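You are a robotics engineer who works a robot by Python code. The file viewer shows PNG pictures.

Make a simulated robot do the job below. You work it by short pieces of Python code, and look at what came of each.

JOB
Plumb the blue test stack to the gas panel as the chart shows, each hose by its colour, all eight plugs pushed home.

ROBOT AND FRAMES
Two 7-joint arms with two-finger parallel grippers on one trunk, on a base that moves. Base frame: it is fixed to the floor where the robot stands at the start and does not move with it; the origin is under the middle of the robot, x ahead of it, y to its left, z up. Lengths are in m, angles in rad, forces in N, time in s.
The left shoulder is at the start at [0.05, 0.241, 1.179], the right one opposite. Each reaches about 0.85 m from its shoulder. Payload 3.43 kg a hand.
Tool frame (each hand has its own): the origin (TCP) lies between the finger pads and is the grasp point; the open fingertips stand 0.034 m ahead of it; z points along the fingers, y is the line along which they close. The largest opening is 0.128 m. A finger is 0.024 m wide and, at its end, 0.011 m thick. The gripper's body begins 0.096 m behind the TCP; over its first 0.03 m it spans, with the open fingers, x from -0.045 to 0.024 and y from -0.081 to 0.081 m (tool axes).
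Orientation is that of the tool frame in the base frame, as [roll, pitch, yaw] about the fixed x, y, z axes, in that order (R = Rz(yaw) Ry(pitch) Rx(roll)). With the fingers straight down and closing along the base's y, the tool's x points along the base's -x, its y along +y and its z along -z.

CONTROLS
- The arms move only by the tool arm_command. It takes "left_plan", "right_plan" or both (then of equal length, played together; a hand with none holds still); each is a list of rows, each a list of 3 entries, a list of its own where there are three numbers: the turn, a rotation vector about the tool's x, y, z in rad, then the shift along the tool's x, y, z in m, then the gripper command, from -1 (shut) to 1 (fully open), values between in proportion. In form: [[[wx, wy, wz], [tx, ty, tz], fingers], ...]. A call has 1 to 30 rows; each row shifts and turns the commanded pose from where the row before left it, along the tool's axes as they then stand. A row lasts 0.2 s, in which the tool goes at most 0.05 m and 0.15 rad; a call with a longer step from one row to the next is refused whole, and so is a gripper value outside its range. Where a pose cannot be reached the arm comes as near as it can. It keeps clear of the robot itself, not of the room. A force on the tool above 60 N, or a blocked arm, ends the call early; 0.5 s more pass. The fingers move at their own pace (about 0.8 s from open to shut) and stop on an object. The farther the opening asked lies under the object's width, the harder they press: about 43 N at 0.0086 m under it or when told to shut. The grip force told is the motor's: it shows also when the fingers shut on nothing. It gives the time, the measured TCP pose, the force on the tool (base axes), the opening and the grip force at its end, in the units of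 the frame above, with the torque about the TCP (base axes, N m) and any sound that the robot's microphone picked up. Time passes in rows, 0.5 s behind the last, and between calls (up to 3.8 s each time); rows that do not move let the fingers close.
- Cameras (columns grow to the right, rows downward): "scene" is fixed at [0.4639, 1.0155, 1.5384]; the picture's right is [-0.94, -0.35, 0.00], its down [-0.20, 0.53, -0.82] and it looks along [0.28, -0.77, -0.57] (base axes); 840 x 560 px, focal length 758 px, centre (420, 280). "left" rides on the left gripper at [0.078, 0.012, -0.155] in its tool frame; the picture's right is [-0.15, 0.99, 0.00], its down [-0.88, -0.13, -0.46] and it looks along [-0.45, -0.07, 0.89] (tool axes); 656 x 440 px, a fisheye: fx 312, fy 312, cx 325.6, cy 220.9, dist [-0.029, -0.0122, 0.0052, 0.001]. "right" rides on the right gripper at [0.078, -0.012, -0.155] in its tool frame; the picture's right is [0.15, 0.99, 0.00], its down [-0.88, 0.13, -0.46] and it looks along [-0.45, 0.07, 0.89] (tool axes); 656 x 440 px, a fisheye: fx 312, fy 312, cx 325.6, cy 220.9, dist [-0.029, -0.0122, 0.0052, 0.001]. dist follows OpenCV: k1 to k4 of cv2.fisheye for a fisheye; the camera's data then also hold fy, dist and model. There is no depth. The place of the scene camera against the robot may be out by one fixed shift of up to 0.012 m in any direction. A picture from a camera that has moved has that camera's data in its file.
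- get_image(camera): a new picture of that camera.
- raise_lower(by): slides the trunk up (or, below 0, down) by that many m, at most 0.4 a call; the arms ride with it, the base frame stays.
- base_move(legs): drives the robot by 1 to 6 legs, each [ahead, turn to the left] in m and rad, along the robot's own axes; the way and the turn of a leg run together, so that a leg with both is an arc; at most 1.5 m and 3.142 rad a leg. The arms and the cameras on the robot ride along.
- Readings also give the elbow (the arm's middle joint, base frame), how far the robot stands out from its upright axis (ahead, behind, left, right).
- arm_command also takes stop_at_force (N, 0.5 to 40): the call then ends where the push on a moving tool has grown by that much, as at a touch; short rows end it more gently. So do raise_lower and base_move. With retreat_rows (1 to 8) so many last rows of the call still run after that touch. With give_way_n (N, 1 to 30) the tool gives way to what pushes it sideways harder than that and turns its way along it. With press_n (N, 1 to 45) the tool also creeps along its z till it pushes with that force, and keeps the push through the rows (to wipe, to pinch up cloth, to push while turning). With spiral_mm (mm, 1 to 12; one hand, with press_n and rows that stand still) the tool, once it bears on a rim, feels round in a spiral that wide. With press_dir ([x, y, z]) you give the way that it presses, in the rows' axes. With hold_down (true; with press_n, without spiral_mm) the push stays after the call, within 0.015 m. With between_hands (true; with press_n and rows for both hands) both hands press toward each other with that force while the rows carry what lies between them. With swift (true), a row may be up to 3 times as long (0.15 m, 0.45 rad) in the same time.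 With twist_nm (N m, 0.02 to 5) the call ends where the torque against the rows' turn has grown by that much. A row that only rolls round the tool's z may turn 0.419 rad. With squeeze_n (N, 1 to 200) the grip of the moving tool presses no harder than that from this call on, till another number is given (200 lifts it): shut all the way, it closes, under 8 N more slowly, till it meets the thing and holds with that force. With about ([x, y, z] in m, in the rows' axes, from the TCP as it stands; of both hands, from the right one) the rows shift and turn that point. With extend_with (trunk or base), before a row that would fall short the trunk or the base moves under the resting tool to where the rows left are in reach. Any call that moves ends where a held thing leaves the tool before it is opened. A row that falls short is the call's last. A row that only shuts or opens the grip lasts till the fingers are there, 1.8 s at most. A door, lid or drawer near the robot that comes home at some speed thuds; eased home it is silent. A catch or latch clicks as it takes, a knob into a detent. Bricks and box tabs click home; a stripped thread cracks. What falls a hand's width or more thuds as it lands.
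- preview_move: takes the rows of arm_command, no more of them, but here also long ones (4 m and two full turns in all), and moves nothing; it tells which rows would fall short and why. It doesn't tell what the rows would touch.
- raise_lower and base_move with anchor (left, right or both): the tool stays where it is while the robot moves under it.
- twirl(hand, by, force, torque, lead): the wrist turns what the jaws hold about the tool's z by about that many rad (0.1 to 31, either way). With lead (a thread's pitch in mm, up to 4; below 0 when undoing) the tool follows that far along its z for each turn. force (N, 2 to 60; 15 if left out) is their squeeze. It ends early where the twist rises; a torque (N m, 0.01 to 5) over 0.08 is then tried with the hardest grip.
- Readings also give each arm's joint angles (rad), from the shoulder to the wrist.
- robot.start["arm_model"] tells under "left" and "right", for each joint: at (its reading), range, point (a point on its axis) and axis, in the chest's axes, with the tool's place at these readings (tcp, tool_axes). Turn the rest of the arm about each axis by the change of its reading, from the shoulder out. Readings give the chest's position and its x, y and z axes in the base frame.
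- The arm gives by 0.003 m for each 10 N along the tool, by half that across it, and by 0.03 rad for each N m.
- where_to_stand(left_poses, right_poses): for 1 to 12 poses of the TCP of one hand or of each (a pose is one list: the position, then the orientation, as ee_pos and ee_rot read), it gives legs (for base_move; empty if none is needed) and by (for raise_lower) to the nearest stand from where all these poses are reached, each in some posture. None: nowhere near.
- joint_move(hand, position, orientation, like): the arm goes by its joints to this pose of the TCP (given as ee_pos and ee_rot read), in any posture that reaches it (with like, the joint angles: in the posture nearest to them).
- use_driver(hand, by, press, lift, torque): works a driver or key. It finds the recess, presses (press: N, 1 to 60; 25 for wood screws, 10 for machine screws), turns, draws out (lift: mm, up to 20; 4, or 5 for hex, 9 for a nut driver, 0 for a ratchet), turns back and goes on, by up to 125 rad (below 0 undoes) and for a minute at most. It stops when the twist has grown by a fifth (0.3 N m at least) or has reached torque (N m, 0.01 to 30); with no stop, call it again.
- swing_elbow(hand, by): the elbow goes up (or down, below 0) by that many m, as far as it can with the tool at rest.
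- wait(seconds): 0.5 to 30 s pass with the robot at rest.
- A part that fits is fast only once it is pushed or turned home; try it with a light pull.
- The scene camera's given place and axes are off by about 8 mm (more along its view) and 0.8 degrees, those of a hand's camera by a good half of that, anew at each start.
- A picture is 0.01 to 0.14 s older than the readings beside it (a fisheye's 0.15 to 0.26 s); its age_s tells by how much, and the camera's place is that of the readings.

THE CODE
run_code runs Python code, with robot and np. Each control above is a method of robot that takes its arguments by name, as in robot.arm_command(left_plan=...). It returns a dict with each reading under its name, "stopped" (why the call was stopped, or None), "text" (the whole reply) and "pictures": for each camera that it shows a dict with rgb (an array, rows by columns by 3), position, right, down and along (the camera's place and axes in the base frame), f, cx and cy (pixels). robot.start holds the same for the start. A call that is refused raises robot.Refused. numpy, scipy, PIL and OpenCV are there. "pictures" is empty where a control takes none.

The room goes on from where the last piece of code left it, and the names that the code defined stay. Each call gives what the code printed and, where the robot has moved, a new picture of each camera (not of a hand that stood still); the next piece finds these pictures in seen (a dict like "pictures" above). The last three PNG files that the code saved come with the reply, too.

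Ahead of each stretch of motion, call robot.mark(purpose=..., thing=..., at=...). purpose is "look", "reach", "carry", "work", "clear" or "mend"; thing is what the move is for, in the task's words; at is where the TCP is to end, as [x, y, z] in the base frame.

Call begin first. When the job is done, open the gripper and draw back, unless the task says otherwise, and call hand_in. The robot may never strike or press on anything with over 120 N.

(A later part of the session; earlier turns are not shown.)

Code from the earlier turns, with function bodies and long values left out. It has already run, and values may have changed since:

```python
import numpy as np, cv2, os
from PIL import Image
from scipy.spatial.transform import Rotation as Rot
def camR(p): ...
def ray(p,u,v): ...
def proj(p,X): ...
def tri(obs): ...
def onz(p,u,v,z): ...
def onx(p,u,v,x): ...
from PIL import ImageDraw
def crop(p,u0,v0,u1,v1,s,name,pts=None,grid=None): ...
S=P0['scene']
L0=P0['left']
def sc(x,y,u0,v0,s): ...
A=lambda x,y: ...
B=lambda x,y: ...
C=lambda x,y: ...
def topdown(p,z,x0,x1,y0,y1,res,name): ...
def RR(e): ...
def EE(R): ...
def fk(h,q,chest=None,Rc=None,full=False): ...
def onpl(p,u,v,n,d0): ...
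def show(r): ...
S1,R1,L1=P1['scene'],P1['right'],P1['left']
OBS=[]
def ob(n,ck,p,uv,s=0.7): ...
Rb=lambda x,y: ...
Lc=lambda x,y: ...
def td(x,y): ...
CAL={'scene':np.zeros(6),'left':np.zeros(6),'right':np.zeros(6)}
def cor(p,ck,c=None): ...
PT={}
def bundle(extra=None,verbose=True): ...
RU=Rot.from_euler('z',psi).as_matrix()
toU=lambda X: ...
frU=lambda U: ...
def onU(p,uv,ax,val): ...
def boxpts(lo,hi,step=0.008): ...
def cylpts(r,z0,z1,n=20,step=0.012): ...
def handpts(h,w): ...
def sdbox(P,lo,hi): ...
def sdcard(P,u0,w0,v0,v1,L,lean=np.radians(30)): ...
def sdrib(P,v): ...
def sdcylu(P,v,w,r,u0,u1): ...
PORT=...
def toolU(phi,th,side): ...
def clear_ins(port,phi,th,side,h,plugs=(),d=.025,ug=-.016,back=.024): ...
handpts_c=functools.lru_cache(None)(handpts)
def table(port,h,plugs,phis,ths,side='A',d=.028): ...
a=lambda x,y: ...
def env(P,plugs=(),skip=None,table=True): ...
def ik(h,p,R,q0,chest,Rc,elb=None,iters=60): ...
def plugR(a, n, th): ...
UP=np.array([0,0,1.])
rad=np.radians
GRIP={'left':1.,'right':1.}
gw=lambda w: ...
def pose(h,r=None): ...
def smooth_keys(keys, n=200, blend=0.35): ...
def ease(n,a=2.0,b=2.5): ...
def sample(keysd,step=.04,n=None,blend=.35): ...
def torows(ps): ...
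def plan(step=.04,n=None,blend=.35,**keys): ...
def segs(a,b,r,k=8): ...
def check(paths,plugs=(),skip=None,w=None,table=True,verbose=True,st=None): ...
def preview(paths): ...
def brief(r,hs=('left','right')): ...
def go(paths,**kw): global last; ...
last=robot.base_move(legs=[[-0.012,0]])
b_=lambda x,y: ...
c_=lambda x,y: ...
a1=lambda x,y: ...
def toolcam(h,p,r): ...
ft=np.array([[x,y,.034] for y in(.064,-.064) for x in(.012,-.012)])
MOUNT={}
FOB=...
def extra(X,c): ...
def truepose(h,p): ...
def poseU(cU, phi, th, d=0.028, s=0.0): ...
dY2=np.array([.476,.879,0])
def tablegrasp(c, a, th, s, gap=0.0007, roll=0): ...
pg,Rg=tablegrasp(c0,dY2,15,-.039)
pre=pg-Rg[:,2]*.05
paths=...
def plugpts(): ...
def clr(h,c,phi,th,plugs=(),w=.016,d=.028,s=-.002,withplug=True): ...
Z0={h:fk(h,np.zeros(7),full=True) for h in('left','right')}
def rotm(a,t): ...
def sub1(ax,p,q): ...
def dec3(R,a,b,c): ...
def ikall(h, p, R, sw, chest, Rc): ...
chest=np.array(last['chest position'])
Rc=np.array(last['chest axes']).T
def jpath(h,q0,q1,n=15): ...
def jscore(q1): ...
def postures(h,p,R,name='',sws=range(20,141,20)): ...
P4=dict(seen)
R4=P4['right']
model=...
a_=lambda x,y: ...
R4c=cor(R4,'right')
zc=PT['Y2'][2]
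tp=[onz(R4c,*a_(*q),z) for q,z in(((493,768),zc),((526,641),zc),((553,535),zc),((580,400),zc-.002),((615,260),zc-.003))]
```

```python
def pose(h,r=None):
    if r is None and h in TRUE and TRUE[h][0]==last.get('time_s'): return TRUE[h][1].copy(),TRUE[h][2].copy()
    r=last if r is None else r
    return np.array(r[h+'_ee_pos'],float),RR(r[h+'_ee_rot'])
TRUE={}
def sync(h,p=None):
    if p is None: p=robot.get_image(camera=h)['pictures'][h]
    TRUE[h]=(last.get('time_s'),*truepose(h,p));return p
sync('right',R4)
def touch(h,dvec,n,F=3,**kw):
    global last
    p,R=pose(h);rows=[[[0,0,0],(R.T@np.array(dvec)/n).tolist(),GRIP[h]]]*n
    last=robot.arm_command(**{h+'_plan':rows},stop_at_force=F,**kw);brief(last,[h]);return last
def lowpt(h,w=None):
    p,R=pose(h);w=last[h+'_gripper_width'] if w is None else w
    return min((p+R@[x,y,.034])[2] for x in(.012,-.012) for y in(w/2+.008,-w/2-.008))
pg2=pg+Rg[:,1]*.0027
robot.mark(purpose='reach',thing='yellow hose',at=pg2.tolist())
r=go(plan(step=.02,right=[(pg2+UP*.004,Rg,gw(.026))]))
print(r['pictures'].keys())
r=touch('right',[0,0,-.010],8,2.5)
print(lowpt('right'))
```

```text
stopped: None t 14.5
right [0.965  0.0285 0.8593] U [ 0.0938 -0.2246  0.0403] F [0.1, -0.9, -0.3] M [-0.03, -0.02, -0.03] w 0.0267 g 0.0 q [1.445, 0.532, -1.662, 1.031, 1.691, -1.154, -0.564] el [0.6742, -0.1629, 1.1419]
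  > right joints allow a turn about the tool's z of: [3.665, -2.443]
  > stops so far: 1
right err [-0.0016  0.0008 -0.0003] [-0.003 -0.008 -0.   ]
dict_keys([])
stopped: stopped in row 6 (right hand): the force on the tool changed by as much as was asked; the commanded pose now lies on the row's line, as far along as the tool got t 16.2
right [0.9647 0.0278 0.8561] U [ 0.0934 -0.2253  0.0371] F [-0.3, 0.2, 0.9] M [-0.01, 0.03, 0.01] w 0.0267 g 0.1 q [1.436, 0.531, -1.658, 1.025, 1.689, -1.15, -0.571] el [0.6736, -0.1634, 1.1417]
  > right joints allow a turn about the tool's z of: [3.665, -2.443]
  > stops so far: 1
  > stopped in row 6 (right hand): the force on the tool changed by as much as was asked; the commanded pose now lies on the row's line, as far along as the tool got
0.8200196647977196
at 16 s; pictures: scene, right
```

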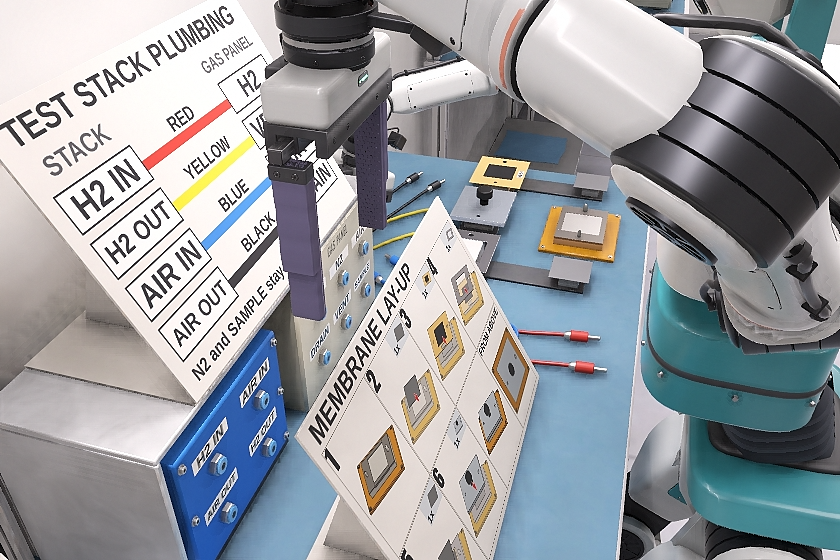

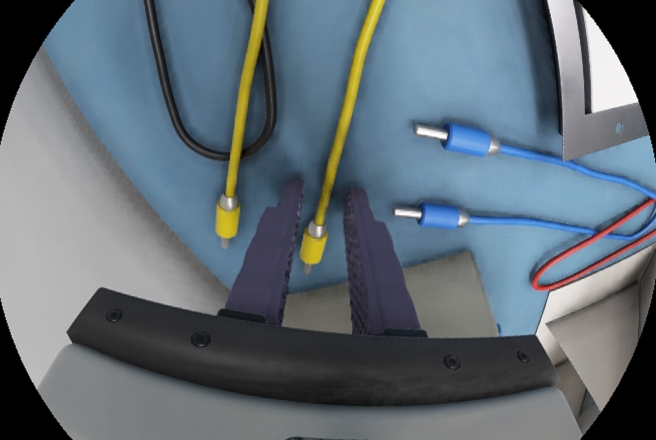

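```python
R5=sync('right',seen['right']);print(pose('right')[0],lowpt('right'))
def grip(h,w,n=1,dv=(0,0,0),**kw):
    global last
    p,R=pose(h);g=-1. if w==0 else gw(w)
    rows=[[[0,0,0],(R.T@np.array(dv,float)).tolist(),g]] if np.any(dv) else []
    last=robot.arm_command(**{h+'_plan':rows+[[[0,0,0],[0,0,0],g]]*n},**kw);GRIP[h]=g;brief(last,[h]);return last
robot.mark(purpose='reach',thing='yellow hose',at=pose('right')[0].tolist())
r=grip('right',0,dv=(0,0,.0005),squeeze_n=22)
```

```text
[0.9658 0.0274 0.8571] 0.8209565911359744
stopped: None t 18.2
right [0.9646 0.0277 0.8561] U [ 0.0933 -0.2254  0.0371] F [-0.4, -0.6, 0.7] M [-0.01, -0.01, -0.01] w 0.0053 g 21.5 q [1.436, 0.531, -1.658, 1.025, 1.688, -1.15, -0.569] el [0.6736, -0.1634, 1.1417]
  > right joints allow a turn about the tool's z of: [3.665, -2.443]
  > stops so far: 1
at 18 s; pictures: scene, right
```

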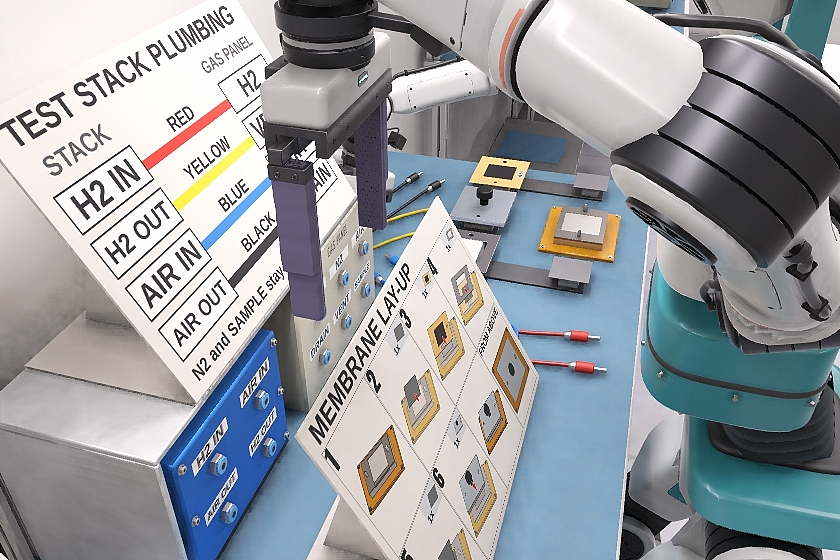

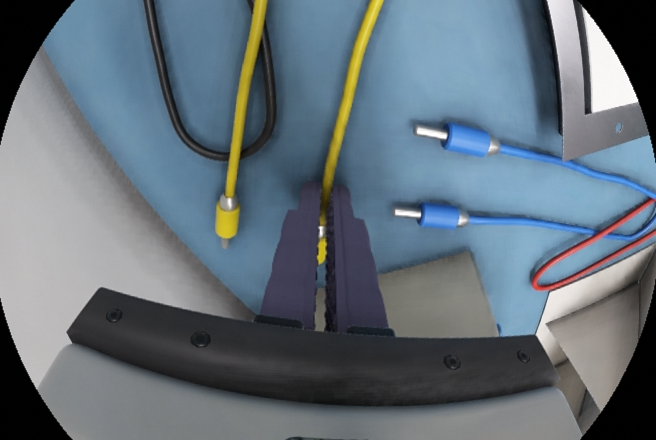

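```python
chest=np.array(last['chest position']);Rc=np.array(last['chest axes']).T;print(chest)
q0=np.array(last['left_joint angles'])
for p,sw in(([.68,.28,1.2],120),([.66,.26,1.2],130),([.70,.24,1.19],120)):
    R=RU@toolU(rad(15),rad(15),'A');p=np.array(p)
    q1=[q for q,m,E,W in ikall('left',p,R,rad(sw),chest,Rc) if m>.05 and q[1]<1.5 and q[5]<0][0]
    dev,sink,P=jscore(q1);print(p,sw,q1.round(2),dev,sink)
    f,b=handpts_c('left',.128)
    for pp,RRr,pts,ax in P[::2]:
        D=env(toU(np.vstack([f,b])@RRr.T+pp));k=min(D,key=lambda k:D[k].min());print('   ',pp.round(3),RRr[:,2].round(2),pts[3].round(2),k,'%.3f'%D[k].min())
```

```text
[0.3308 0.2024 1.1818]
[0.68 0.28 1.2 ] 120 [ 2.54  0.56 -1.79  1.89  2.25 -1.32  1.33] 0.11147360213428717 0.03493300823834944
    [0.714 0.536 1.22 ] [ 0. -0. -1.] [0.45 0.66 1.39] ribs 0.078
    [0.68  0.627 1.225] [ 0.22 -0.22 -0.95] [0.36 0.72 1.33] ribs 0.072
    [0.685 0.63  1.193] [ 0.34 -0.49 -0.8 ] [0.34 0.75 1.24] card 0.060
    [0.724 0.548 1.189] [ 0.3  -0.7  -0.64] [0.41 0.75 1.18] card 0.024
    [0.739 0.419 1.219] [ 0.16 -0.75 -0.64] [0.5  0.73 1.19] card 0.055
    [0.714 0.308 1.234] [ 0.1  -0.59 -0.8 ] [0.55 0.68 1.29] ribs 0.066
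    [0.701 0.271 1.22 ] [ 0.27 -0.23 -0.93] [0.52 0.6  1.4 ] ribs 0.061
[0.66 0.26 1.2 ] 130 [ 2.66  0.49 -1.87  1.91  2.35 -1.23  1.34] 0.10332210229192816 0.02284274981947365
    [0.714 0.536 1.22 ] [ 0. -0. -1.] [0.45 0.66 1.39] ribs 0.078
    [0.681 0.623 1.227] [ 0.23 -0.25 -0.94] [0.35 0.72 1.33] ribs 0.073
    [0.689 0.617 1.2  ] [ 0.36 -0.54 -0.76] [0.34 0.75 1.23] card 0.054
    [0.726 0.522 1.207] [ 0.29 -0.76 -0.58] [0.42 0.75 1.17] card 0.041
    [0.726 0.384 1.243] [ 0.11 -0.8  -0.6 ] [0.51 0.72 1.21] card 0.077
    [0.689 0.273 1.248] [ 0.07 -0.61 -0.79] [0.55 0.66 1.31] ribs 0.073
    [0.68  0.249 1.221] [ 0.27 -0.23 -0.93] [0.5  0.58 1.43] ribs 0.077
[0.7  0.24 1.19] 120 [ 2.43  0.43 -1.73  1.8   2.17 -1.31  1.39] 0.11546775832346287 0.034541216964862675
    [0.714 0.536 1.22 ] [ 0. -0. -1.] [0.45 0.66 1.39] ribs 0.078
    [0.685 0.632 1.221] [ 0.22 -0.24 -0.95] [0.36 0.72 1.32] ribs 0.071
    [0.696 0.635 1.184] [ 0.35 -0.51 -0.79] [0.35 0.75 1.22] card 0.048
    [0.744 0.546 1.176] [ 0.3  -0.72 -0.63] [0.42 0.75 1.16] card 0.014
    [0.763 0.404 1.209] [ 0.14 -0.77 -0.62] [0.52 0.72 1.18] card 0.047
    [0.736 0.278 1.226] [ 0.08 -0.6  -0.79] [0.58 0.65 1.28] ribs 0.050
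    [0.721 0.228 1.208] [ 0.27 -0.23 -0.93] [0.56 0.57 1.4 ] ribs 0.054
at 18 s; pictures: none, as the robot has not moved
```

```python
R=RU@toolU(rad(15),rad(15),'A');p=np.array([.66,.26,1.215])
q1=[q for q,m,E,W in ikall('left',p,R,rad(125),chest,Rc) if m>.05 and q[1]<1.5 and q[5]<0][0];print(q1,jscore(q1)[:2])
robot.mark(purpose='reach',thing='yellow plug for the stack',at=p.tolist())
last=robot.joint_move(hand='left',position=p.tolist(),orientation=EE(R).tolist(),like=q1.tolist());brief(last)
```

```text
[ 2.5991  0.5021 -1.771   1.8708  2.3161 -1.3238  1.3712] (np.float64(0.10715928610691326), np.float64(0.021754832719695694))
stopped: None t 24.3
left [0.6603 0.2608 1.2149] U [-0.1962  0.0258  0.3959] F [0.1, -0.6, 0.4] M [-0.05, 0.03, 0.01] w 0.1281 g 0.1 q [2.548, 0.572, -1.703, 1.995, 2.258, -1.325, 1.452] el [0.5158, 0.6017, 1.4052]
right [0.9645 0.0277 0.856 ] U [ 0.0932 -0.2254  0.037 ] F [-0.4, -0.6, 0.8] M [-0.04, -0.03, 0.06] w 0.0053 g 21.8 q [1.445, 0.531, -1.676, 1.025, 1.702, -1.143, -0.571] el [0.673, -0.1642, 1.1419]
  > stops so far: 1
at 24 s; pictures: scene, left
```

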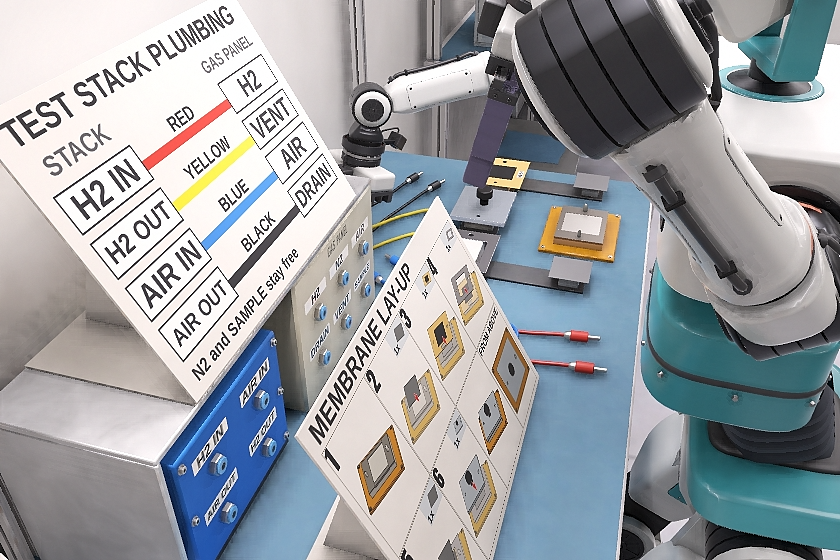

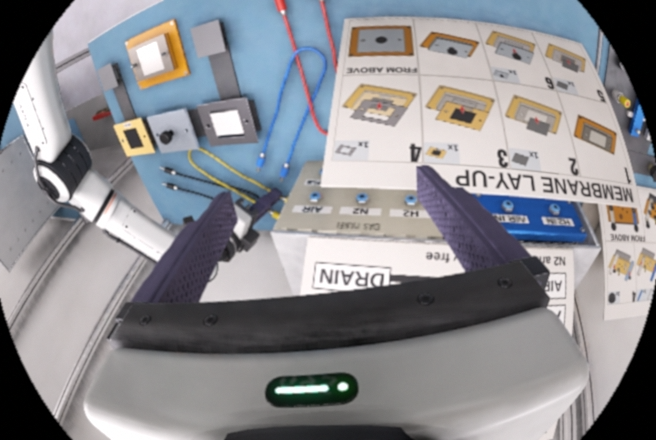

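```python
def grip_off(h,c,a):
    # where a plug (middle c, tip way a) sits in the tool
    p,R=pose(h);return R.T@(c-p),R.T@a
def place(off,c,R): return np.array(c)-R@off
sync('left',seen['left']);sync('right')
offR,axR=grip_off('right',PT['Y2']+[0,0,.001],dY2);offR[1]=0;print(offR,axR)
HO=np.array([.01,-.235,.30])
RhR=RU@toolU(rad(-55),rad(15),'A');phR=place(offR,frU(HO),RhR)
phL,RhL=poseU(HO,30,15,s=0)
p0,R0_=pose('right')
def slerp(Ra,Rb,t): return Ra@Rot.from_rotvec(t*Rot.from_matrix(Ra.T@Rb).as_rotvec()).as_matrix()
paths=plan(step=.03,right=[(p0+[-.01,-.012,.10],slerp(R0_,RhR,.12),-1),(phR,RhR,-1)],left=[(phL-RhL[:,2]*.075,RhL,gw(.045))])
check(paths,w=.006,table=False);preview(paths)
both={'left':paths['left']+[(phL,RhL,gw(.035)),(phL,RhL,gw(.016))],'right':paths['right']+[paths['right'][-1]]*2};preview(both)
def handgap(a,b,wa,wb):
    from scipy.spatial import cKDTree
    A_=np.vstack(handpts_c('left',wa))@a[1].T+a[0];B_=np.vstack(handpts_c('right',wb))@b[1].T+b[0];return cKDTree(A_).query(B_)[0].min()
print(handgap((phL,RhL),(phR,RhR),.035,.006))
```

```text
[-0.0379  0.      0.0413] [-0.9659 -0.001   0.2575]
r 0 [ 0.094 -0.226  0.038] body 0.044 unit fing 0.059 unit arm 0.089 unit e 0.000 [ 1.45  0.53 -1.68  1.02  1.7  -1.14 -0.57]
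r 1 [ 0.093 -0.227  0.05 ] body 0.045 unit fing 0.060 unit arm 0.097 unit e 0.000 [ 1.46  0.54 -1.67  1.04  1.71 -1.16 -0.56]
r 2 [ 0.09  -0.23   0.076] body 0.049 unit fing 0.062 unit arm 0.116 unit e 0.000 [ 1.5   0.57 -1.65  1.07  1.75 -1.21 -0.53]
r 3 [ 0.087 -0.233  0.105] body 0.053 unit fing 0.065 unit arm 0.139 unit e 0.000 [ 1.54  0.6  -1.63  1.09  1.78 -1.26 -0.5 ]
r 4 [ 0.083 -0.236  0.13 ] body 0.062 unit fing 0.067 unit arm 0.149 wall e 0.000 [ 1.57  0.63 -1.61  1.1   1.82 -1.3  -0.46]
r 5 [ 0.076 -0.239  0.149] body 0.076 unit fing 0.068 unit arm 0.154 wall e 0.000 [ 1.59  0.66 -1.58  1.13  1.86 -1.33 -0.41]
r 6 [ 0.067 -0.24   0.162] body 0.091 unit fing 0.068 unit arm 0.161 wall e 0.000 [ 1.6   0.7  -1.56  1.16  1.9  -1.34 -0.35]
r 7 [ 0.058 -0.242  0.175] body 0.106 unit fing 0.069 unit arm 0.169 wall e 0.000 [ 1.6   0.75 -1.54  1.2   1.94 -1.35 -0.29]
r 8 [ 0.05  -0.243  0.188] body 0.122 unit fing 0.069 unit arm 0.178 wall e 0.000 [ 1.61  0.79 -1.53  1.24  1.99 -1.35 -0.22]
r 9 [ 0.041 -0.245  0.201] body 0.137 unit fing 0.070 unit arm 0.187 wall e 0.000 [ 1.61  0.84 -1.51  1.28  2.03 -1.35 -0.15]
r 10 [ 0.032 -0.247  0.214] body 0.153 unit fing 0.071 unit arm 0.197 wall e 0.000 [ 1.61  0.88 -1.49  1.32  2.07 -1.34 -0.09]
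r 11 [ 0.023 -0.248  0.227] body 0.169 unit fing 0.072 unit arm 0.208 wall e 0.000 [ 1.62  0.93 -1.47  1.36  2.11 -1.33 -0.02]
r 12 [ 0.014 -0.25   0.241] body 0.185 unit fing 0.074 unit arm 0.220 wall e 0.000 [ 1.62  0.97 -1.46  1.4   2.15 -1.32  0.05]
r 13 [ 0.006 -0.252  0.254] body 0.199 pchart fing 0.080 unit arm 0.233 wall e 0.000 [ 1.62  1.02 -1.44  1.44  2.19 -1.3   0.12]
r 14 [-0.003 -0.253  0.267] body 0.212 pchart fing 0.087 unit arm 0.246 wall e 0.000 [ 1.62  1.07 -1.43  1.49  2.23 -1.27  0.19]
r 15 [-0.012 -0.255  0.28 ] body 0.216 rack fing 0.097 unit arm 0.260 wall e 0.000 [ 1.63  1.12 -1.42  1.54  2.27 -1.25  0.27]
r 16 [-0.021 -0.257  0.293] body 0.220 rack fing 0.108 unit arm 0.275 wall e 0.000 [ 1.63  1.17 -1.41  1.59  2.31 -1.22  0.34]
r 17 [-0.03  -0.258  0.306] body 0.226 rack fing 0.120 unit arm 0.282 rack e 0.000 [ 1.64  1.22 -1.4   1.63  2.34 -1.19  0.41]
r 18 [-0.035 -0.259  0.314] body 0.230 rack fing 0.127 unit arm 0.283 rack e 0.000 [ 1.64  1.25 -1.39  1.67  2.36 -1.16  0.46]
r 19 [-0.037 -0.26   0.317] body 0.232 rack fing 0.129 unit arm 0.284 rack e 0.000 [ 1.64  1.26 -1.39  1.68  2.37 -1.15  0.48]
right min body 0.044 fing 0.059 arm 0.089 ikerr 0.0000 end q [ 1.64  1.26 -1.39  1.68  2.37 -1.15  0.48] elbow [ 0.5187 -0.3196  1.1934]
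l 0 [-0.197  0.027  0.395] body 0.162 ribs fing 0.092 ribs arm 0.238 ribs e 0.000 [ 2.55  0.58 -1.71  2.    2.26 -1.32  1.46]
l 1 [-0.192  0.022  0.395] body 0.158 ribs fing 0.088 ribs arm 0.234 ribs e 0.000 [ 2.54  0.56 -1.71  1.99  2.25 -1.31  1.45]
l 2 [-0.183  0.011  0.394] body 0.149 ribs fing 0.078 ribs arm 0.225 ribs e 0.000 [ 2.52  0.53 -1.72  1.96  2.24 -1.29  1.45]
l 3 [-0.173 -0.002  0.394] body 0.139 ribs fing 0.068 ribs arm 0.215 ribs e 0.000 [ 2.5   0.5  -1.72  1.92  2.22 -1.27  1.45]
l 4 [-0.162 -0.014  0.393] body 0.131 ribs fing 0.062 ribs arm 0.205 ribs e 0.000 [ 2.48  0.47 -1.73  1.88  2.21 -1.25  1.44]
l 5 [-0.152 -0.026  0.393] body 0.124 ribs fing 0.064 ribs arm 0.196 ribs e 0.000 [ 2.46  0.43 -1.73  1.83  2.2  -1.23  1.43]
l 6 [-0.141 -0.039  0.392] body 0.116 ribs fing 0.073 ribs arm 0.187 ribs e 0.000 [ 2.44  0.4  -1.74  1.79  2.19 -1.21  1.42]
l 7 [-0.131 -0.051  0.392] body 0.106 ribs fing 0.072 card arm 0.178 ribs e 0.000 [ 2.42  0.36 -1.74  1.74  2.18 -1.2   1.41]
l 8 [-0.12  -0.063  0.391] body 0.097 ribs fing 0.071 card arm 0.170 ribs e 0.000 [ 2.4   0.33 -1.74  1.7   2.18 -1.18  1.4 ]
l 9 [-0.11  -0.076  0.391] body 0.098 ribs fing 0.073 card arm 0.162 ribs e 0.000 [ 2.38  0.29 -1.75  1.65  2.17 -1.17  1.39]
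l 10 [-0.099 -0.088  0.39 ] body 0.102 ribs fing 0.080 card arm 0.155 ribs e 0.000 [ 2.35  0.26 -1.75  1.6   2.17 -1.15  1.38]
l 11 [-0.089 -0.1    0.39 ] body 0.106 ribs fing 0.090 card arm 0.148 ribs e 0.000 [ 2.33  0.22 -1.75  1.54  2.16 -1.14  1.36]
l 12 [-0.078 -0.113  0.389] body 0.111 ribs fing 0.103 card arm 0.141 ribs e 0.000 [ 2.31  0.19 -1.75  1.48  2.16 -1.13  1.34]
l 13 [-0.068 -0.125  0.389] body 0.118 ribs fing 0.116 pchart arm 0.133 ribs e 0.000 [ 2.29  0.15 -1.75  1.42  2.16 -1.13  1.32]
l 14 [-0.057 -0.137  0.388] body 0.125 ribs fing 0.110 pchart arm 0.127 ribs e 0.000 [ 2.27  0.11 -1.75  1.36  2.16 -1.12  1.3 ]
l 15 [-0.047 -0.15   0.388] body 0.139 ribs fing 0.107 pchart arm 0.121 ribs e 0.000 [ 2.24  0.07 -1.75  1.29  2.16 -1.12  1.28]
l 16 [-0.036 -0.162  0.387] body 0.152 pchart fing 0.106 pchart arm 0.116 ribs e 0.000 [ 2.22  0.03 -1.75  1.22  2.16 -1.11  1.26]
l 17 [-0.026 -0.174  0.387] body 0.143 pchart fing 0.109 pchart arm 0.110 ribs e 0.000 [ 2.2  -0.01 -1.74  1.15  2.16 -1.11  1.23]
l 18 [-0.019 -0.182  0.386] body 0.138 pchart fing 0.112 pchart arm 0.107 ribs e 0.000 [ 2.18 -0.04 -1.74  1.1   2.16 -1.11  1.21]
l 19 [-0.017 -0.185  0.386] body 0.136 pchart fing 0.113 pchart arm 0.106 ribs e 0.000 [ 2.17 -0.05 -1.74  1.08  2.16 -1.12  1.2 ]
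left min body 0.097 fing 0.062 arm 0.106 ikerr 0.0000 end q [ 2.17 -0.05 -1.74  1.08  2.16 -1.12  1.2 ] elbow [0.6267 0.4224 1.3539]
19 rows: every row is in reach
21 rows: every row is in reach
0.012519414774058341
at 24 s; pictures: scene
```

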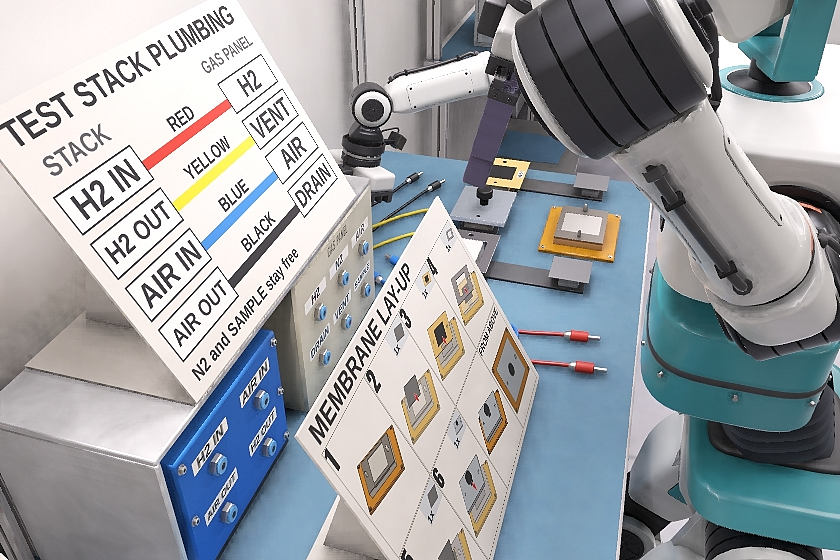

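```python
robot.mark(purpose='carry',thing='yellow hose, stack end, to the left hand',at=phR.tolist())
r=go(paths)
```

```text
stopped: None t 28.7
right [ 0.8357 -0.0163  1.1346] U [-0.038  -0.2615  0.3156] F [-0.5, 0.0, -0.8] M [-0.03, -0.03, 0.03] w 0.0053 g 21.6 q [1.588, 1.26, -1.339, 1.674, 2.36, -1.162, 0.473] el [0.5198, -0.3161, 1.1896]
left [0.8543 0.0601 1.2063] U [-0.0148 -0.1863  0.3873] F [-0.9, -0.2, 0.5] M [-0.04, 0.02, 0.02] w 0.0494 g 0.1 q [2.169, -0.051, -1.738, 1.075, 2.155, -1.11, 1.204] el [0.6252, 0.422, 1.3558]
  > left joints allow a turn about the tool's z of: [4.189, -2.094]
  > right joints allow a turn about the tool's z of: [2.618, -3.491]
  > stops so far: 1
right err [-0.0006 -0.0019 -0.0016] [0.008 0.003 0.003]
left err [ 0.0019 -0.001   0.0011] [-0.003 -0.005  0.003]
at 29 s; pictures: scene, right, left
```

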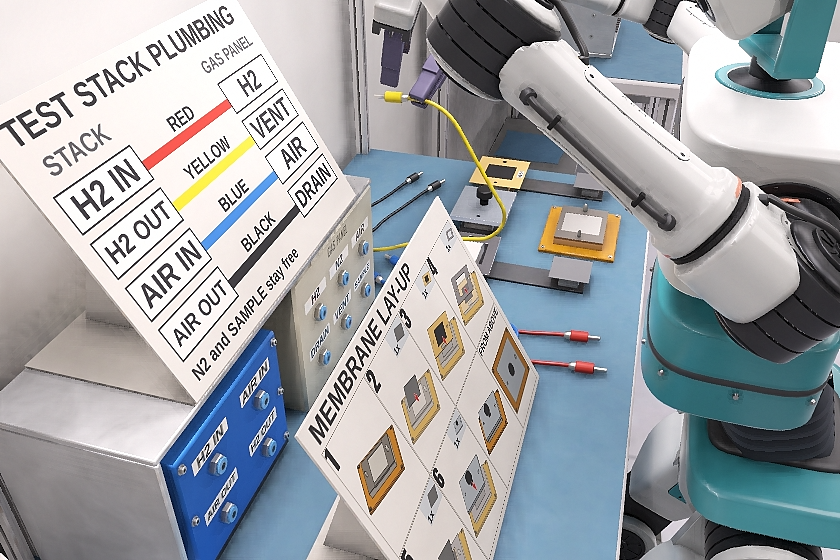

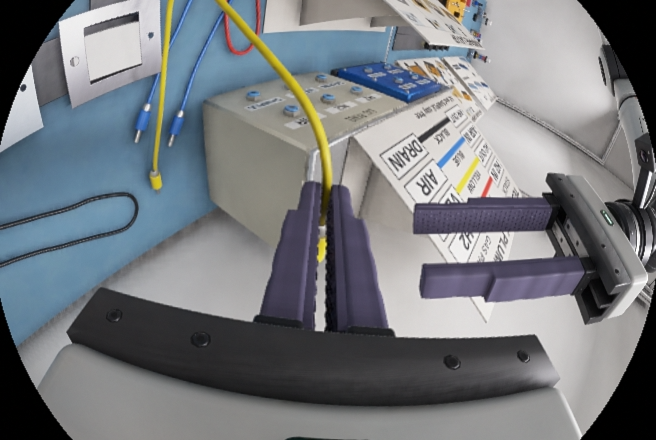

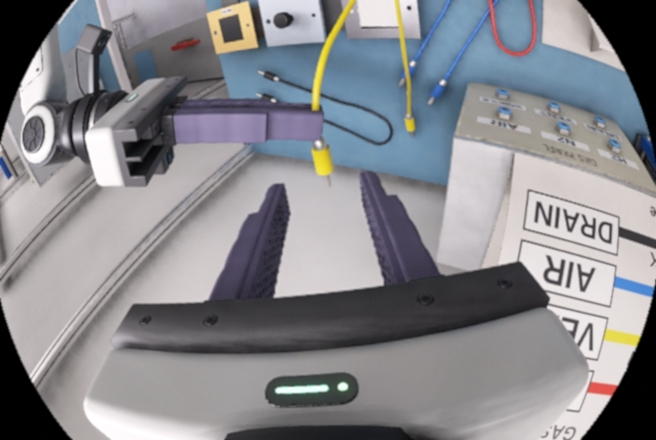

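```python
P6=dict(seen);sync('left',P6['left']);sync('right',P6['right'])
crop(P6['scene'],360,50,460,130,11,'a.png');crop(P6['left'],270,85,420,215,8,'b.png');crop(P6['right'],120,130,480,310,3.8,'c.png')
pR_,RR_=pose('right');print(pR_+RR_@offR,RR_@axR)
```

```text
[0.882  0.0108 1.1182] [ 0.9978  0.0608 -0.0023]
at 29 s; pictures: a.png, b.png, c.png
```

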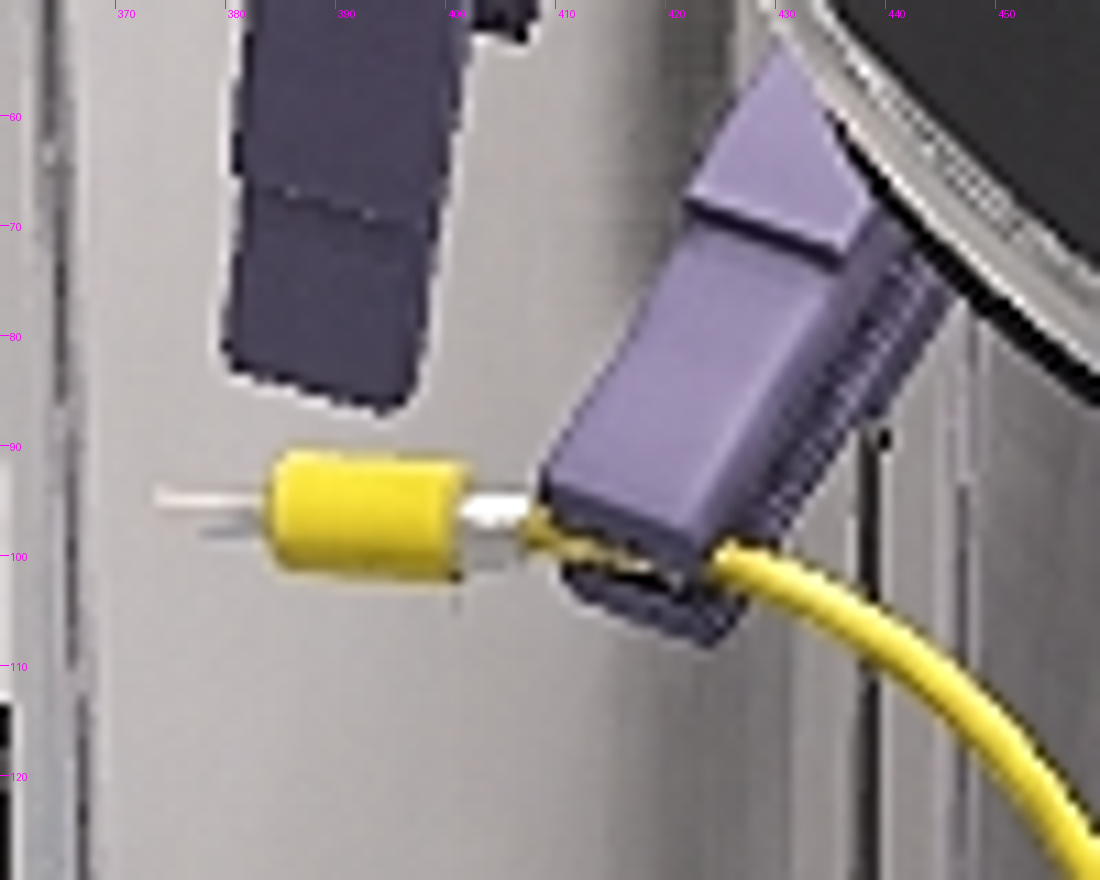

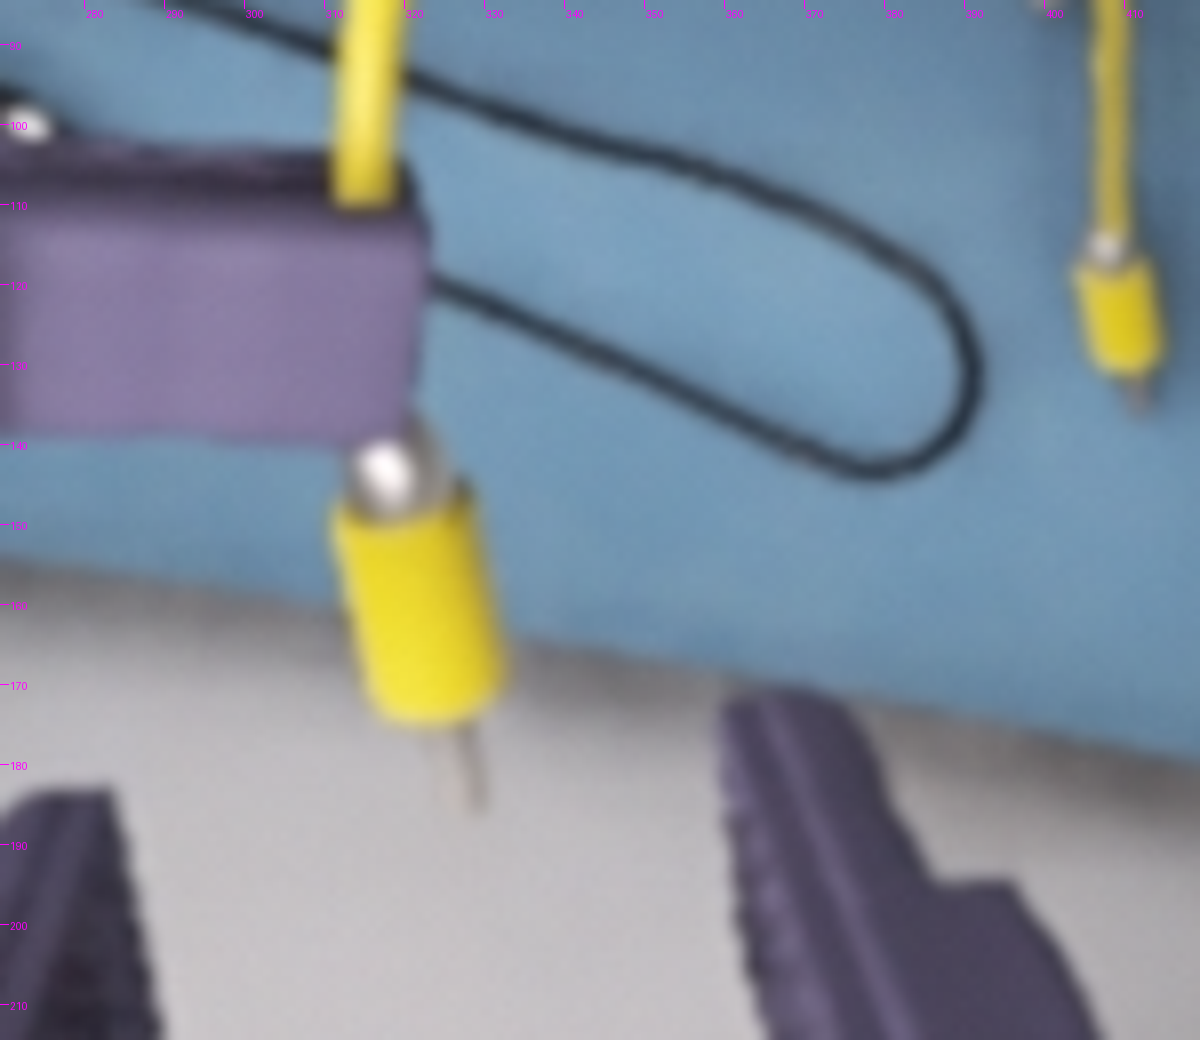

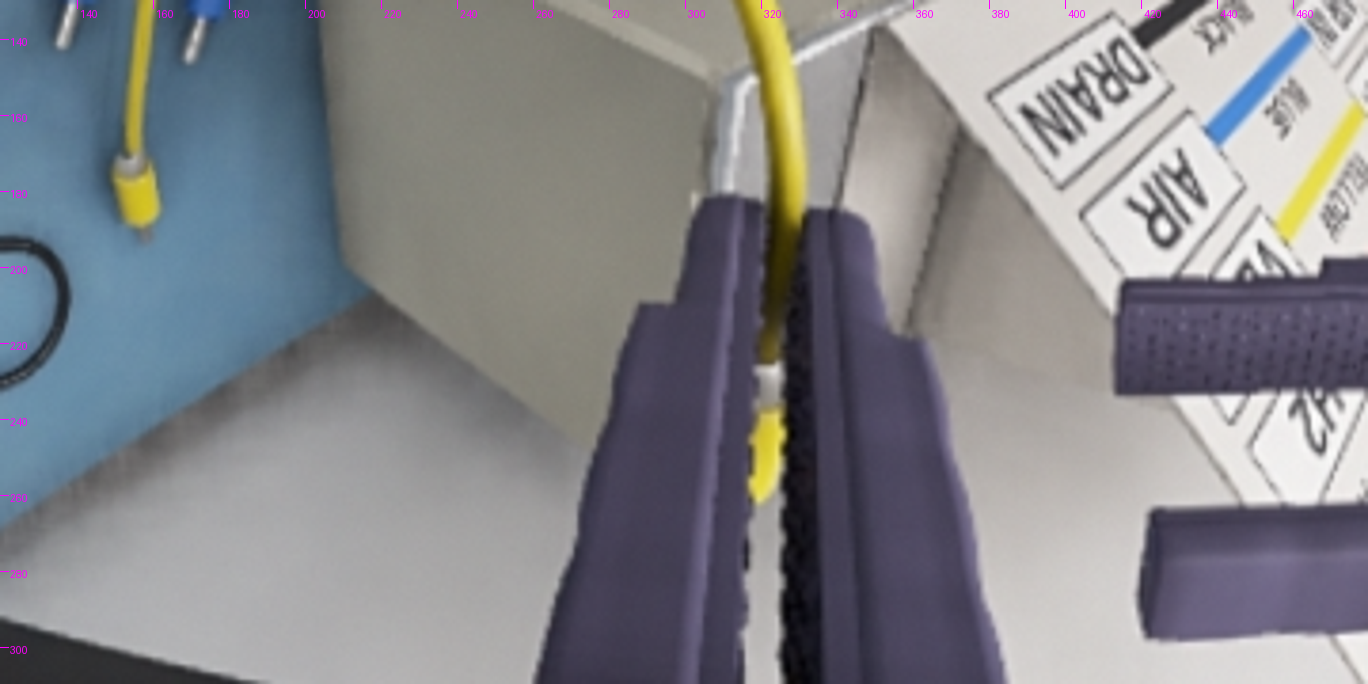

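```python
S6,L6,R6=cor(P6['scene'],'scene'),cor(P6['left'],'left'),cor(P6['right'],'right')
s_=lambda x,y:sc(x,y,360,50,11);l_=lambda x,y:sc(x,y,270,85,8);r_=lambda x,y:sc(x,y,120,130,3.8)
c,e=tri([(S6,*s_(367,517)),(L6,*l_(418,603))]);print(c,e)
t,e=tri([(S6,*s_(158,507)),(L6,*l_(463,805))]);print(t,e,np.linalg.norm(t-c),(t-c)/np.linalg.norm(t-c)@RU)
f,e=tri([(S6,*s_(497,527)),(L6,*l_(397,468)),(R6,*r_(768,390))]);print(f,e,(t-f)/np.linalg.norm(t-f)@RU)
print('in R tool',[RR_.T@(x-pR_) for x in(t,c,f)])
y,e=tri([(L6,*l_(1119,317)),(R6,*r_(136,196))]);print('Y1',y,e)
print(onz(R6,*r_(144,238),.827),onz(R6,*r_(131,160),.827),onz(L6,*l_(1139,412),.827),onz(L6,*l_(1107,240),.827))
for sq,lq,rq in[]: pass
def outline(p,c,a,n=24):
    a=np.array(a)/np.linalg.norm(a);e1=np.cross(a,[.1,.2,1]);e1/=np.linalg.norm(e1);e2=np.cross(a,e1);t=np.linspace(0,2*np.pi,n,endpoint=False);out=[]
    for s0,r0,s1,r1 in((-.014,.008,.014,.008),(.014,.003,.032,.003),(-.022,.0045,-.014,.006)):
        P=np.vstack([c+a*s+r*(np.outer(np.cos(t),e1)+np.outer(np.sin(t),e2)) for s,r in((s0,r0),(s1,r1))]);uv=proj(p,P).astype(np.float32);out.append(cv2.convexHull(uv)[:,0])
    return out
def overlay(p,polys,name=None,pad=25,s=8,pts=None,box=None):
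    al=np.vstack(polys if pts is None else polys+[np.atleast_2d(pts)]);H,W=p['rgb'].shape[:2]
    u0,v0=np.maximum(al.min(0)-pad,0).astype(int);u1,v1=np.minimum(al.max(0)+pad,[W,H]).astype(int)
    if box: u0,v0,u1,v1=box
    im=crop(p,u0,v0,u1,v1,s,'/tmp/t.png',pts);d=ImageDraw.Draw(im)
    for q in polys:
        xy=[((u-u0+.5)*s,(v-v0+.5)*s) for u,v in q];d.line(xy+xy[:1],fill=(255,0,255))
    print('box',u0,v0,s)
    if name: im.save(name)
    return im
def hcat(ims,name):
    W=sum(i.width for i in ims);H=max(i.height for i in ims);o=Image.new('RGB',(W,H));x=0
    for i in ims: o.paste(i,(x,0));x+=i.width
    o.save(name)
a=(t-f)/np.linalg.norm(t-f)
hcat([overlay(S6,outline(S6,c,a),pad=12,s=12),overlay(L6,outline(L6,c,a),pad=12,s=10)],'a.png')
```

```text
[0.8822 0.0082 1.1136] [0.0014 0.0014]
[0.9113 0.0109 1.1121] [0.0013 0.0013] 0.029327386068119986 [ 0.9983  0.0287 -0.05  ]
[0.8639 0.0094 1.1177] [0.0039 0.0002 0.004 ] [ 0.9926 -0.0294 -0.1179]
in R tool [array([-0.0657, -0.006 ,  0.0508]), array([-0.0378, -0.0053,  0.0418]), array([-0.0203, -0.0006,  0.0366])]
Y1 [0.9718 0.0226 0.8367] [0.0003 0.0003]
[0.9978 0.0274 0.827 ] [0.9619 0.0268 0.827 ] [0.9997 0.0266 0.827 ] [0.9588 0.0165 0.827 ]
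box 359 78 12
box 298 123 10
at 29 s; pictures: t.png, a.png
```

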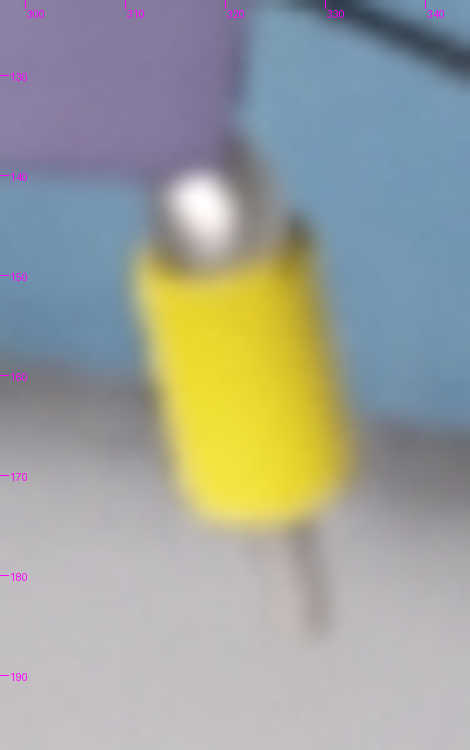

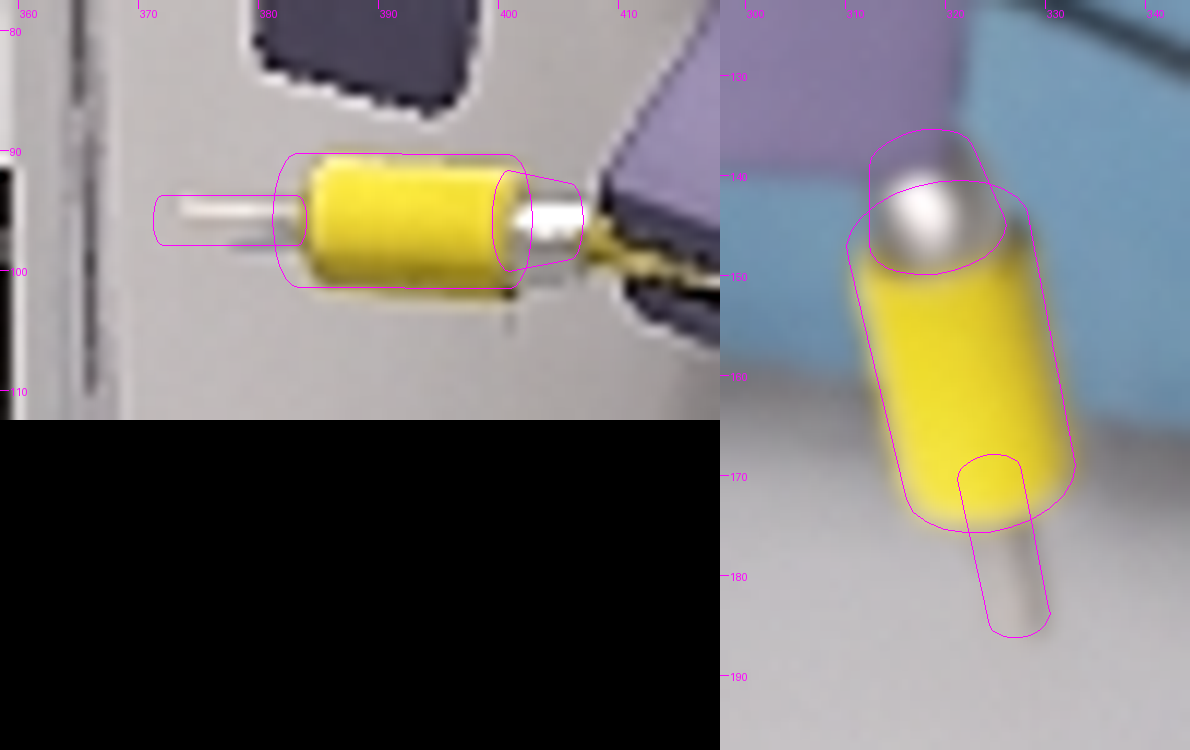

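```python
KOB=[]
def kob(h,pic_h,loc,ck,pic,uv,s=1.0):
    p,R=truepose(h,pic_h);KOB.append((p+R@np.array(loc),ck,pic,uv,s))
z0=lambda x,y:sc(x,y,700,0,4);z1=lambda x,y:sc(x,y,340,0,3.5)
kob('left',L0,(-.012,-.064,.034),'scene',S,z0(147,703),1.5);kob('left',L0,(0,.074,.033),'scene',S,z0(193,986),1.5)
kob('left',L1,(-.012,-.064,.034),'scene',S1,z1(354,836),1.5);kob('left',L1,(.012,-.064,.034),'scene',S1,z1(447,850),1.5);kob('left',L1,(0,.074,.033),'scene',S1,z1(225,1182),1.5)
kob('right',R1,(0,.074,.033),'scene',S1,z1(667,593),1.2)
kob('right',P6['right'],(0,0,.034),'scene',P6['scene'],s_(622,566),.8)
kob('right',P6['right'],(-.012,.013,.033),'scene',P6['scene'],s_(541,470),1.)
kob('right',P6['right'],(-.012,.013,.033),'left',P6['left'],l_(405,440),1.5);kob('right',P6['right'],(.012,.013,.033),'left',P6['left'],l_(428,228),1.5)
kob('left',P6['left'],(.012,.0225,.034),'right',P6['right'],r_(1120,300),1.5);kob('left',P6['left'],(-.012,.0225,.034),'right',P6['right'],r_(1117,393),1.5)
def extra(X,c):
    r=[]
    for h in FOB: r+=list(((proj(cor(MOUNT[h],h,c[h]),ft*[.97,1,1])-FOB[h])/.7).ravel())
    for n in('red1','red2','blk1','blk2','Y1','Y2','B1'): r.append((X(n)[2]-.8275)/.001)
    for P,ck,pic,uv,s in KOB: r+=list((proj(cor(pic,ck,c[ck]),P)-uv)/s)
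    return r
def kres():
    for P,ck,pic,uv,s in KOB: print(ck,(proj(cor(pic,ck),P)-uv).round(1),end='; ')
    print()
kres()
bundle(extra,False);print(CAL);kres()
for n in list(PORT)+['cTL','cTR','cBR','foot','pTR','Y1','Y2','blk1','blk2','red1','red2','B1','B2']: print(n,PT[n],toU(PT[n]),[round(float(np.linalg.norm(proj(cor(o[2],o[1]),PT[n])-[o[3],o[4]])),1) for o in OBS if o[0]==n])
S6,L6,R6=cor(P6['scene'],'scene'),cor(P6['left'],'left'),cor(P6['right'],'right')
c,e=tri([(S6,*s_(367,517)),(L6,*l_(418,603))]);print(c,e)
t,e=tri([(S6,*s_(158,507)),(L6,*l_(463,805))]);print(t,e,np.linalg.norm(t-c),(t-c)/np.linalg.norm(t-c)@RU)
f,e=tri([(S6,*s_(497,527)),(L6,*l_(397,468))]);print(f,e,(t-f)/np.linalg.norm(t-f)@RU)
print('in R tool',[RR_.T@(x-pR_) for x in(t,c,f)])
```

```text
scene [ 2.2 -1.5]; scene [ 3.3 -1.5]; scene [-0.2 -1.1]; scene [ 0.  -0.8]; scene [ 0.6 -2.4]; scene [-0.1 -3.9]; scene [ 0.1 -3.1]; scene [-0.9 -2.8]; left [-2.7  1.9]; left [-1.9  1. ]; right [1.3 2.9]; right [0.  2.7]; 
{'scene': array([-0.0078, -0.0052,  0.0139, -0.0043,  0.0035,  0.0024]), 'left': array([-0.0006,  0.0026, -0.0044, -0.0014,  0.0105, -0.0063]), 'right': array([ 0.0014, -0.0024,  0.0085,  0.0011, -0.0024,  0.0004])}
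scene [0.7 0.3]; scene [1.4 0.2]; scene [-0.7  0.5]; scene [-0.7  0.8]; scene [-0.  -1.1]; scene [-0.6 -2.2]; scene [ 0.1 -1.5]; scene [-0.8 -1.2]; left [-2.5  1.7]; left [-1.7  0.8]; right [1.1 2.6]; right [-0.1  2.3]; 
AIR [0.8632 0.1679 0.9494] [ 0.0006 -0.0793  0.1304] [0.7, 0.3, 0.5]
N2 [0.8582 0.2478 0.9492] [0.0006 0.0008 0.1302] [0.5, 0.2, 0.7]
H2 [0.8531 0.3275 0.9497] [0.0003 0.0806 0.1307] [0.5, 0.2, 0.6, 0.3]
SAMPLE [0.8626 0.1681 0.8763] [ 0.0001 -0.0791  0.0573] [0.7, 0.7, 0.2]
VENT [0.8581 0.2478 0.8749] [0.0004 0.0008 0.0559] [0.6, 0.3, 0.4]
DRAIN [0.8532 0.3273 0.8755] [0.0004 0.0804 0.0565] [0.3, 1.0, 0.4]
AIRIN [0.8426 0.4926 0.9498] [-0.0001  0.2461  0.1308] [0.5, 0.8, 0.0, 1.0]
H2IN [0.837  0.5881 0.9504] [0.0002 0.3417 0.1314] [0.4, 0.8, 0.3, 0.8]
H2OUT [0.8432 0.4931 0.8747] [0.0005 0.2465 0.0557] [0.4, 1.0, 0.3, 0.7]
AIROUT [0.8366 0.5886 0.8761] [-0.0002  0.3422  0.0571] [0.1, 0.7, 0.1, 0.2]
cTL [0.7174 0.6366 1.0832] [-0.1163  0.3974  0.2642] [0.0, 0.0]
cTR [0.741  0.2198 1.0838] [-0.1181 -0.02    0.2648] [1.5, 0.2, 1.3, 0.8]
cBR [0.59   0.2116 0.8223] [-0.2694 -0.019   0.0033] [0.5, 0.5, 0.4, 1.0]
foot [0.7822 0.2231 0.8202] [-0.0768 -0.0193  0.0012] [0.0, 0.0]
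pTR [0.877  0.115  1.0257] [ 0.0112 -0.1329  0.2067] [0.6, 0.8]
Y1 [1.0363 0.0258 0.8278] [ 0.1648 -0.2317  0.0088] [0.1, 0.2, 0.1]
Y2 [0.9898 0.0671 0.8274] [ 0.1209 -0.1876  0.0084] [0.1, 0.3, 0.2]
blk1 [ 0.9602 -0.2811  0.8275] [ 0.0701 -0.5333  0.0085] [0.3, 0.1, 0.4]
blk2 [ 0.9078 -0.265   0.8273] [ 0.0188 -0.5141  0.0083] [0.4, 0.4, 0.1]
red1 [0.5542 0.1068 0.8276] [-0.3115 -0.1214  0.0086] [0.6, 0.3, 1.9, 0.2]
red2 [0.5346 0.1742 0.8274] [-0.3269 -0.053   0.0084] [0.5, 0.1, 2.9, 0.3]
B1 [0.9025 0.0655 0.828 ] [ 0.0337 -0.1839  0.009 ] [0.7, 0.7, 0.4]
B2 [0.8786 0.0146 0.8287] [ 0.0067 -0.2333  0.0097] [0.0, 0.0]
[0.8813 0.0094 1.1162] [0.0008 0.0008]
[0.9106 0.0117 1.1145] [0.0006 0.0006] 0.029441551104370182 [ 0.9981  0.0184 -0.0583]
[0.863  0.0092 1.1172] [0.0011 0.0011] [ 0.9983 -0.0068 -0.0583]
in R tool [array([-0.0652, -0.0035,  0.05  ]), array([-0.0372, -0.0024,  0.0411]), array([-0.0194, -0.0011,  0.0365])]
at 29 s; pictures: none, as the robot has not moved
```

```python
cY=np.array([.8813,.0094,1.1167]);aY=RU@np.array([.998,.003,-.055]);aY/=np.linalg.norm(aY)
nL=RU@np.array([0,np.sin(rad(30)),np.cos(rad(30))])
RgL=plugR(aY,nL,rad(15));pgL=cY+aY*(-.004)-RgL[:,2]*.028
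print(handgap((pgL,RgL),(pR_,RR_),.032,.006))
paths=plan(step=.022,left=[(pgL,RgL,gw(.032))]);preview(paths)
robot.mark(purpose='reach',thing='yellow plug for the stack',at=pgL.tolist())
r=go(paths)
```

```text
0.009058232546007716
6 rows: every row is in reach
stopped: None t 31.3
left [0.8688 0.0229 1.1415] U [-0.0026 -0.2244  0.3225] F [0.3, -0.5, 0.0] M [-0.01, -0.01, -0.01] w 0.0314 g 0.0 q [2.044, -0.202, -1.784, 0.901, 2.161, -1.077, 1.164] el [0.6452, 0.3795, 1.3129]
  > left joints allow a turn about the tool's z of: [4.189, -1.92]
  > stops so far: 1
left err [-0.0017  0.0006  0.0008] [0.003 0.    0.002]
at 31 s; pictures: scene, left
```

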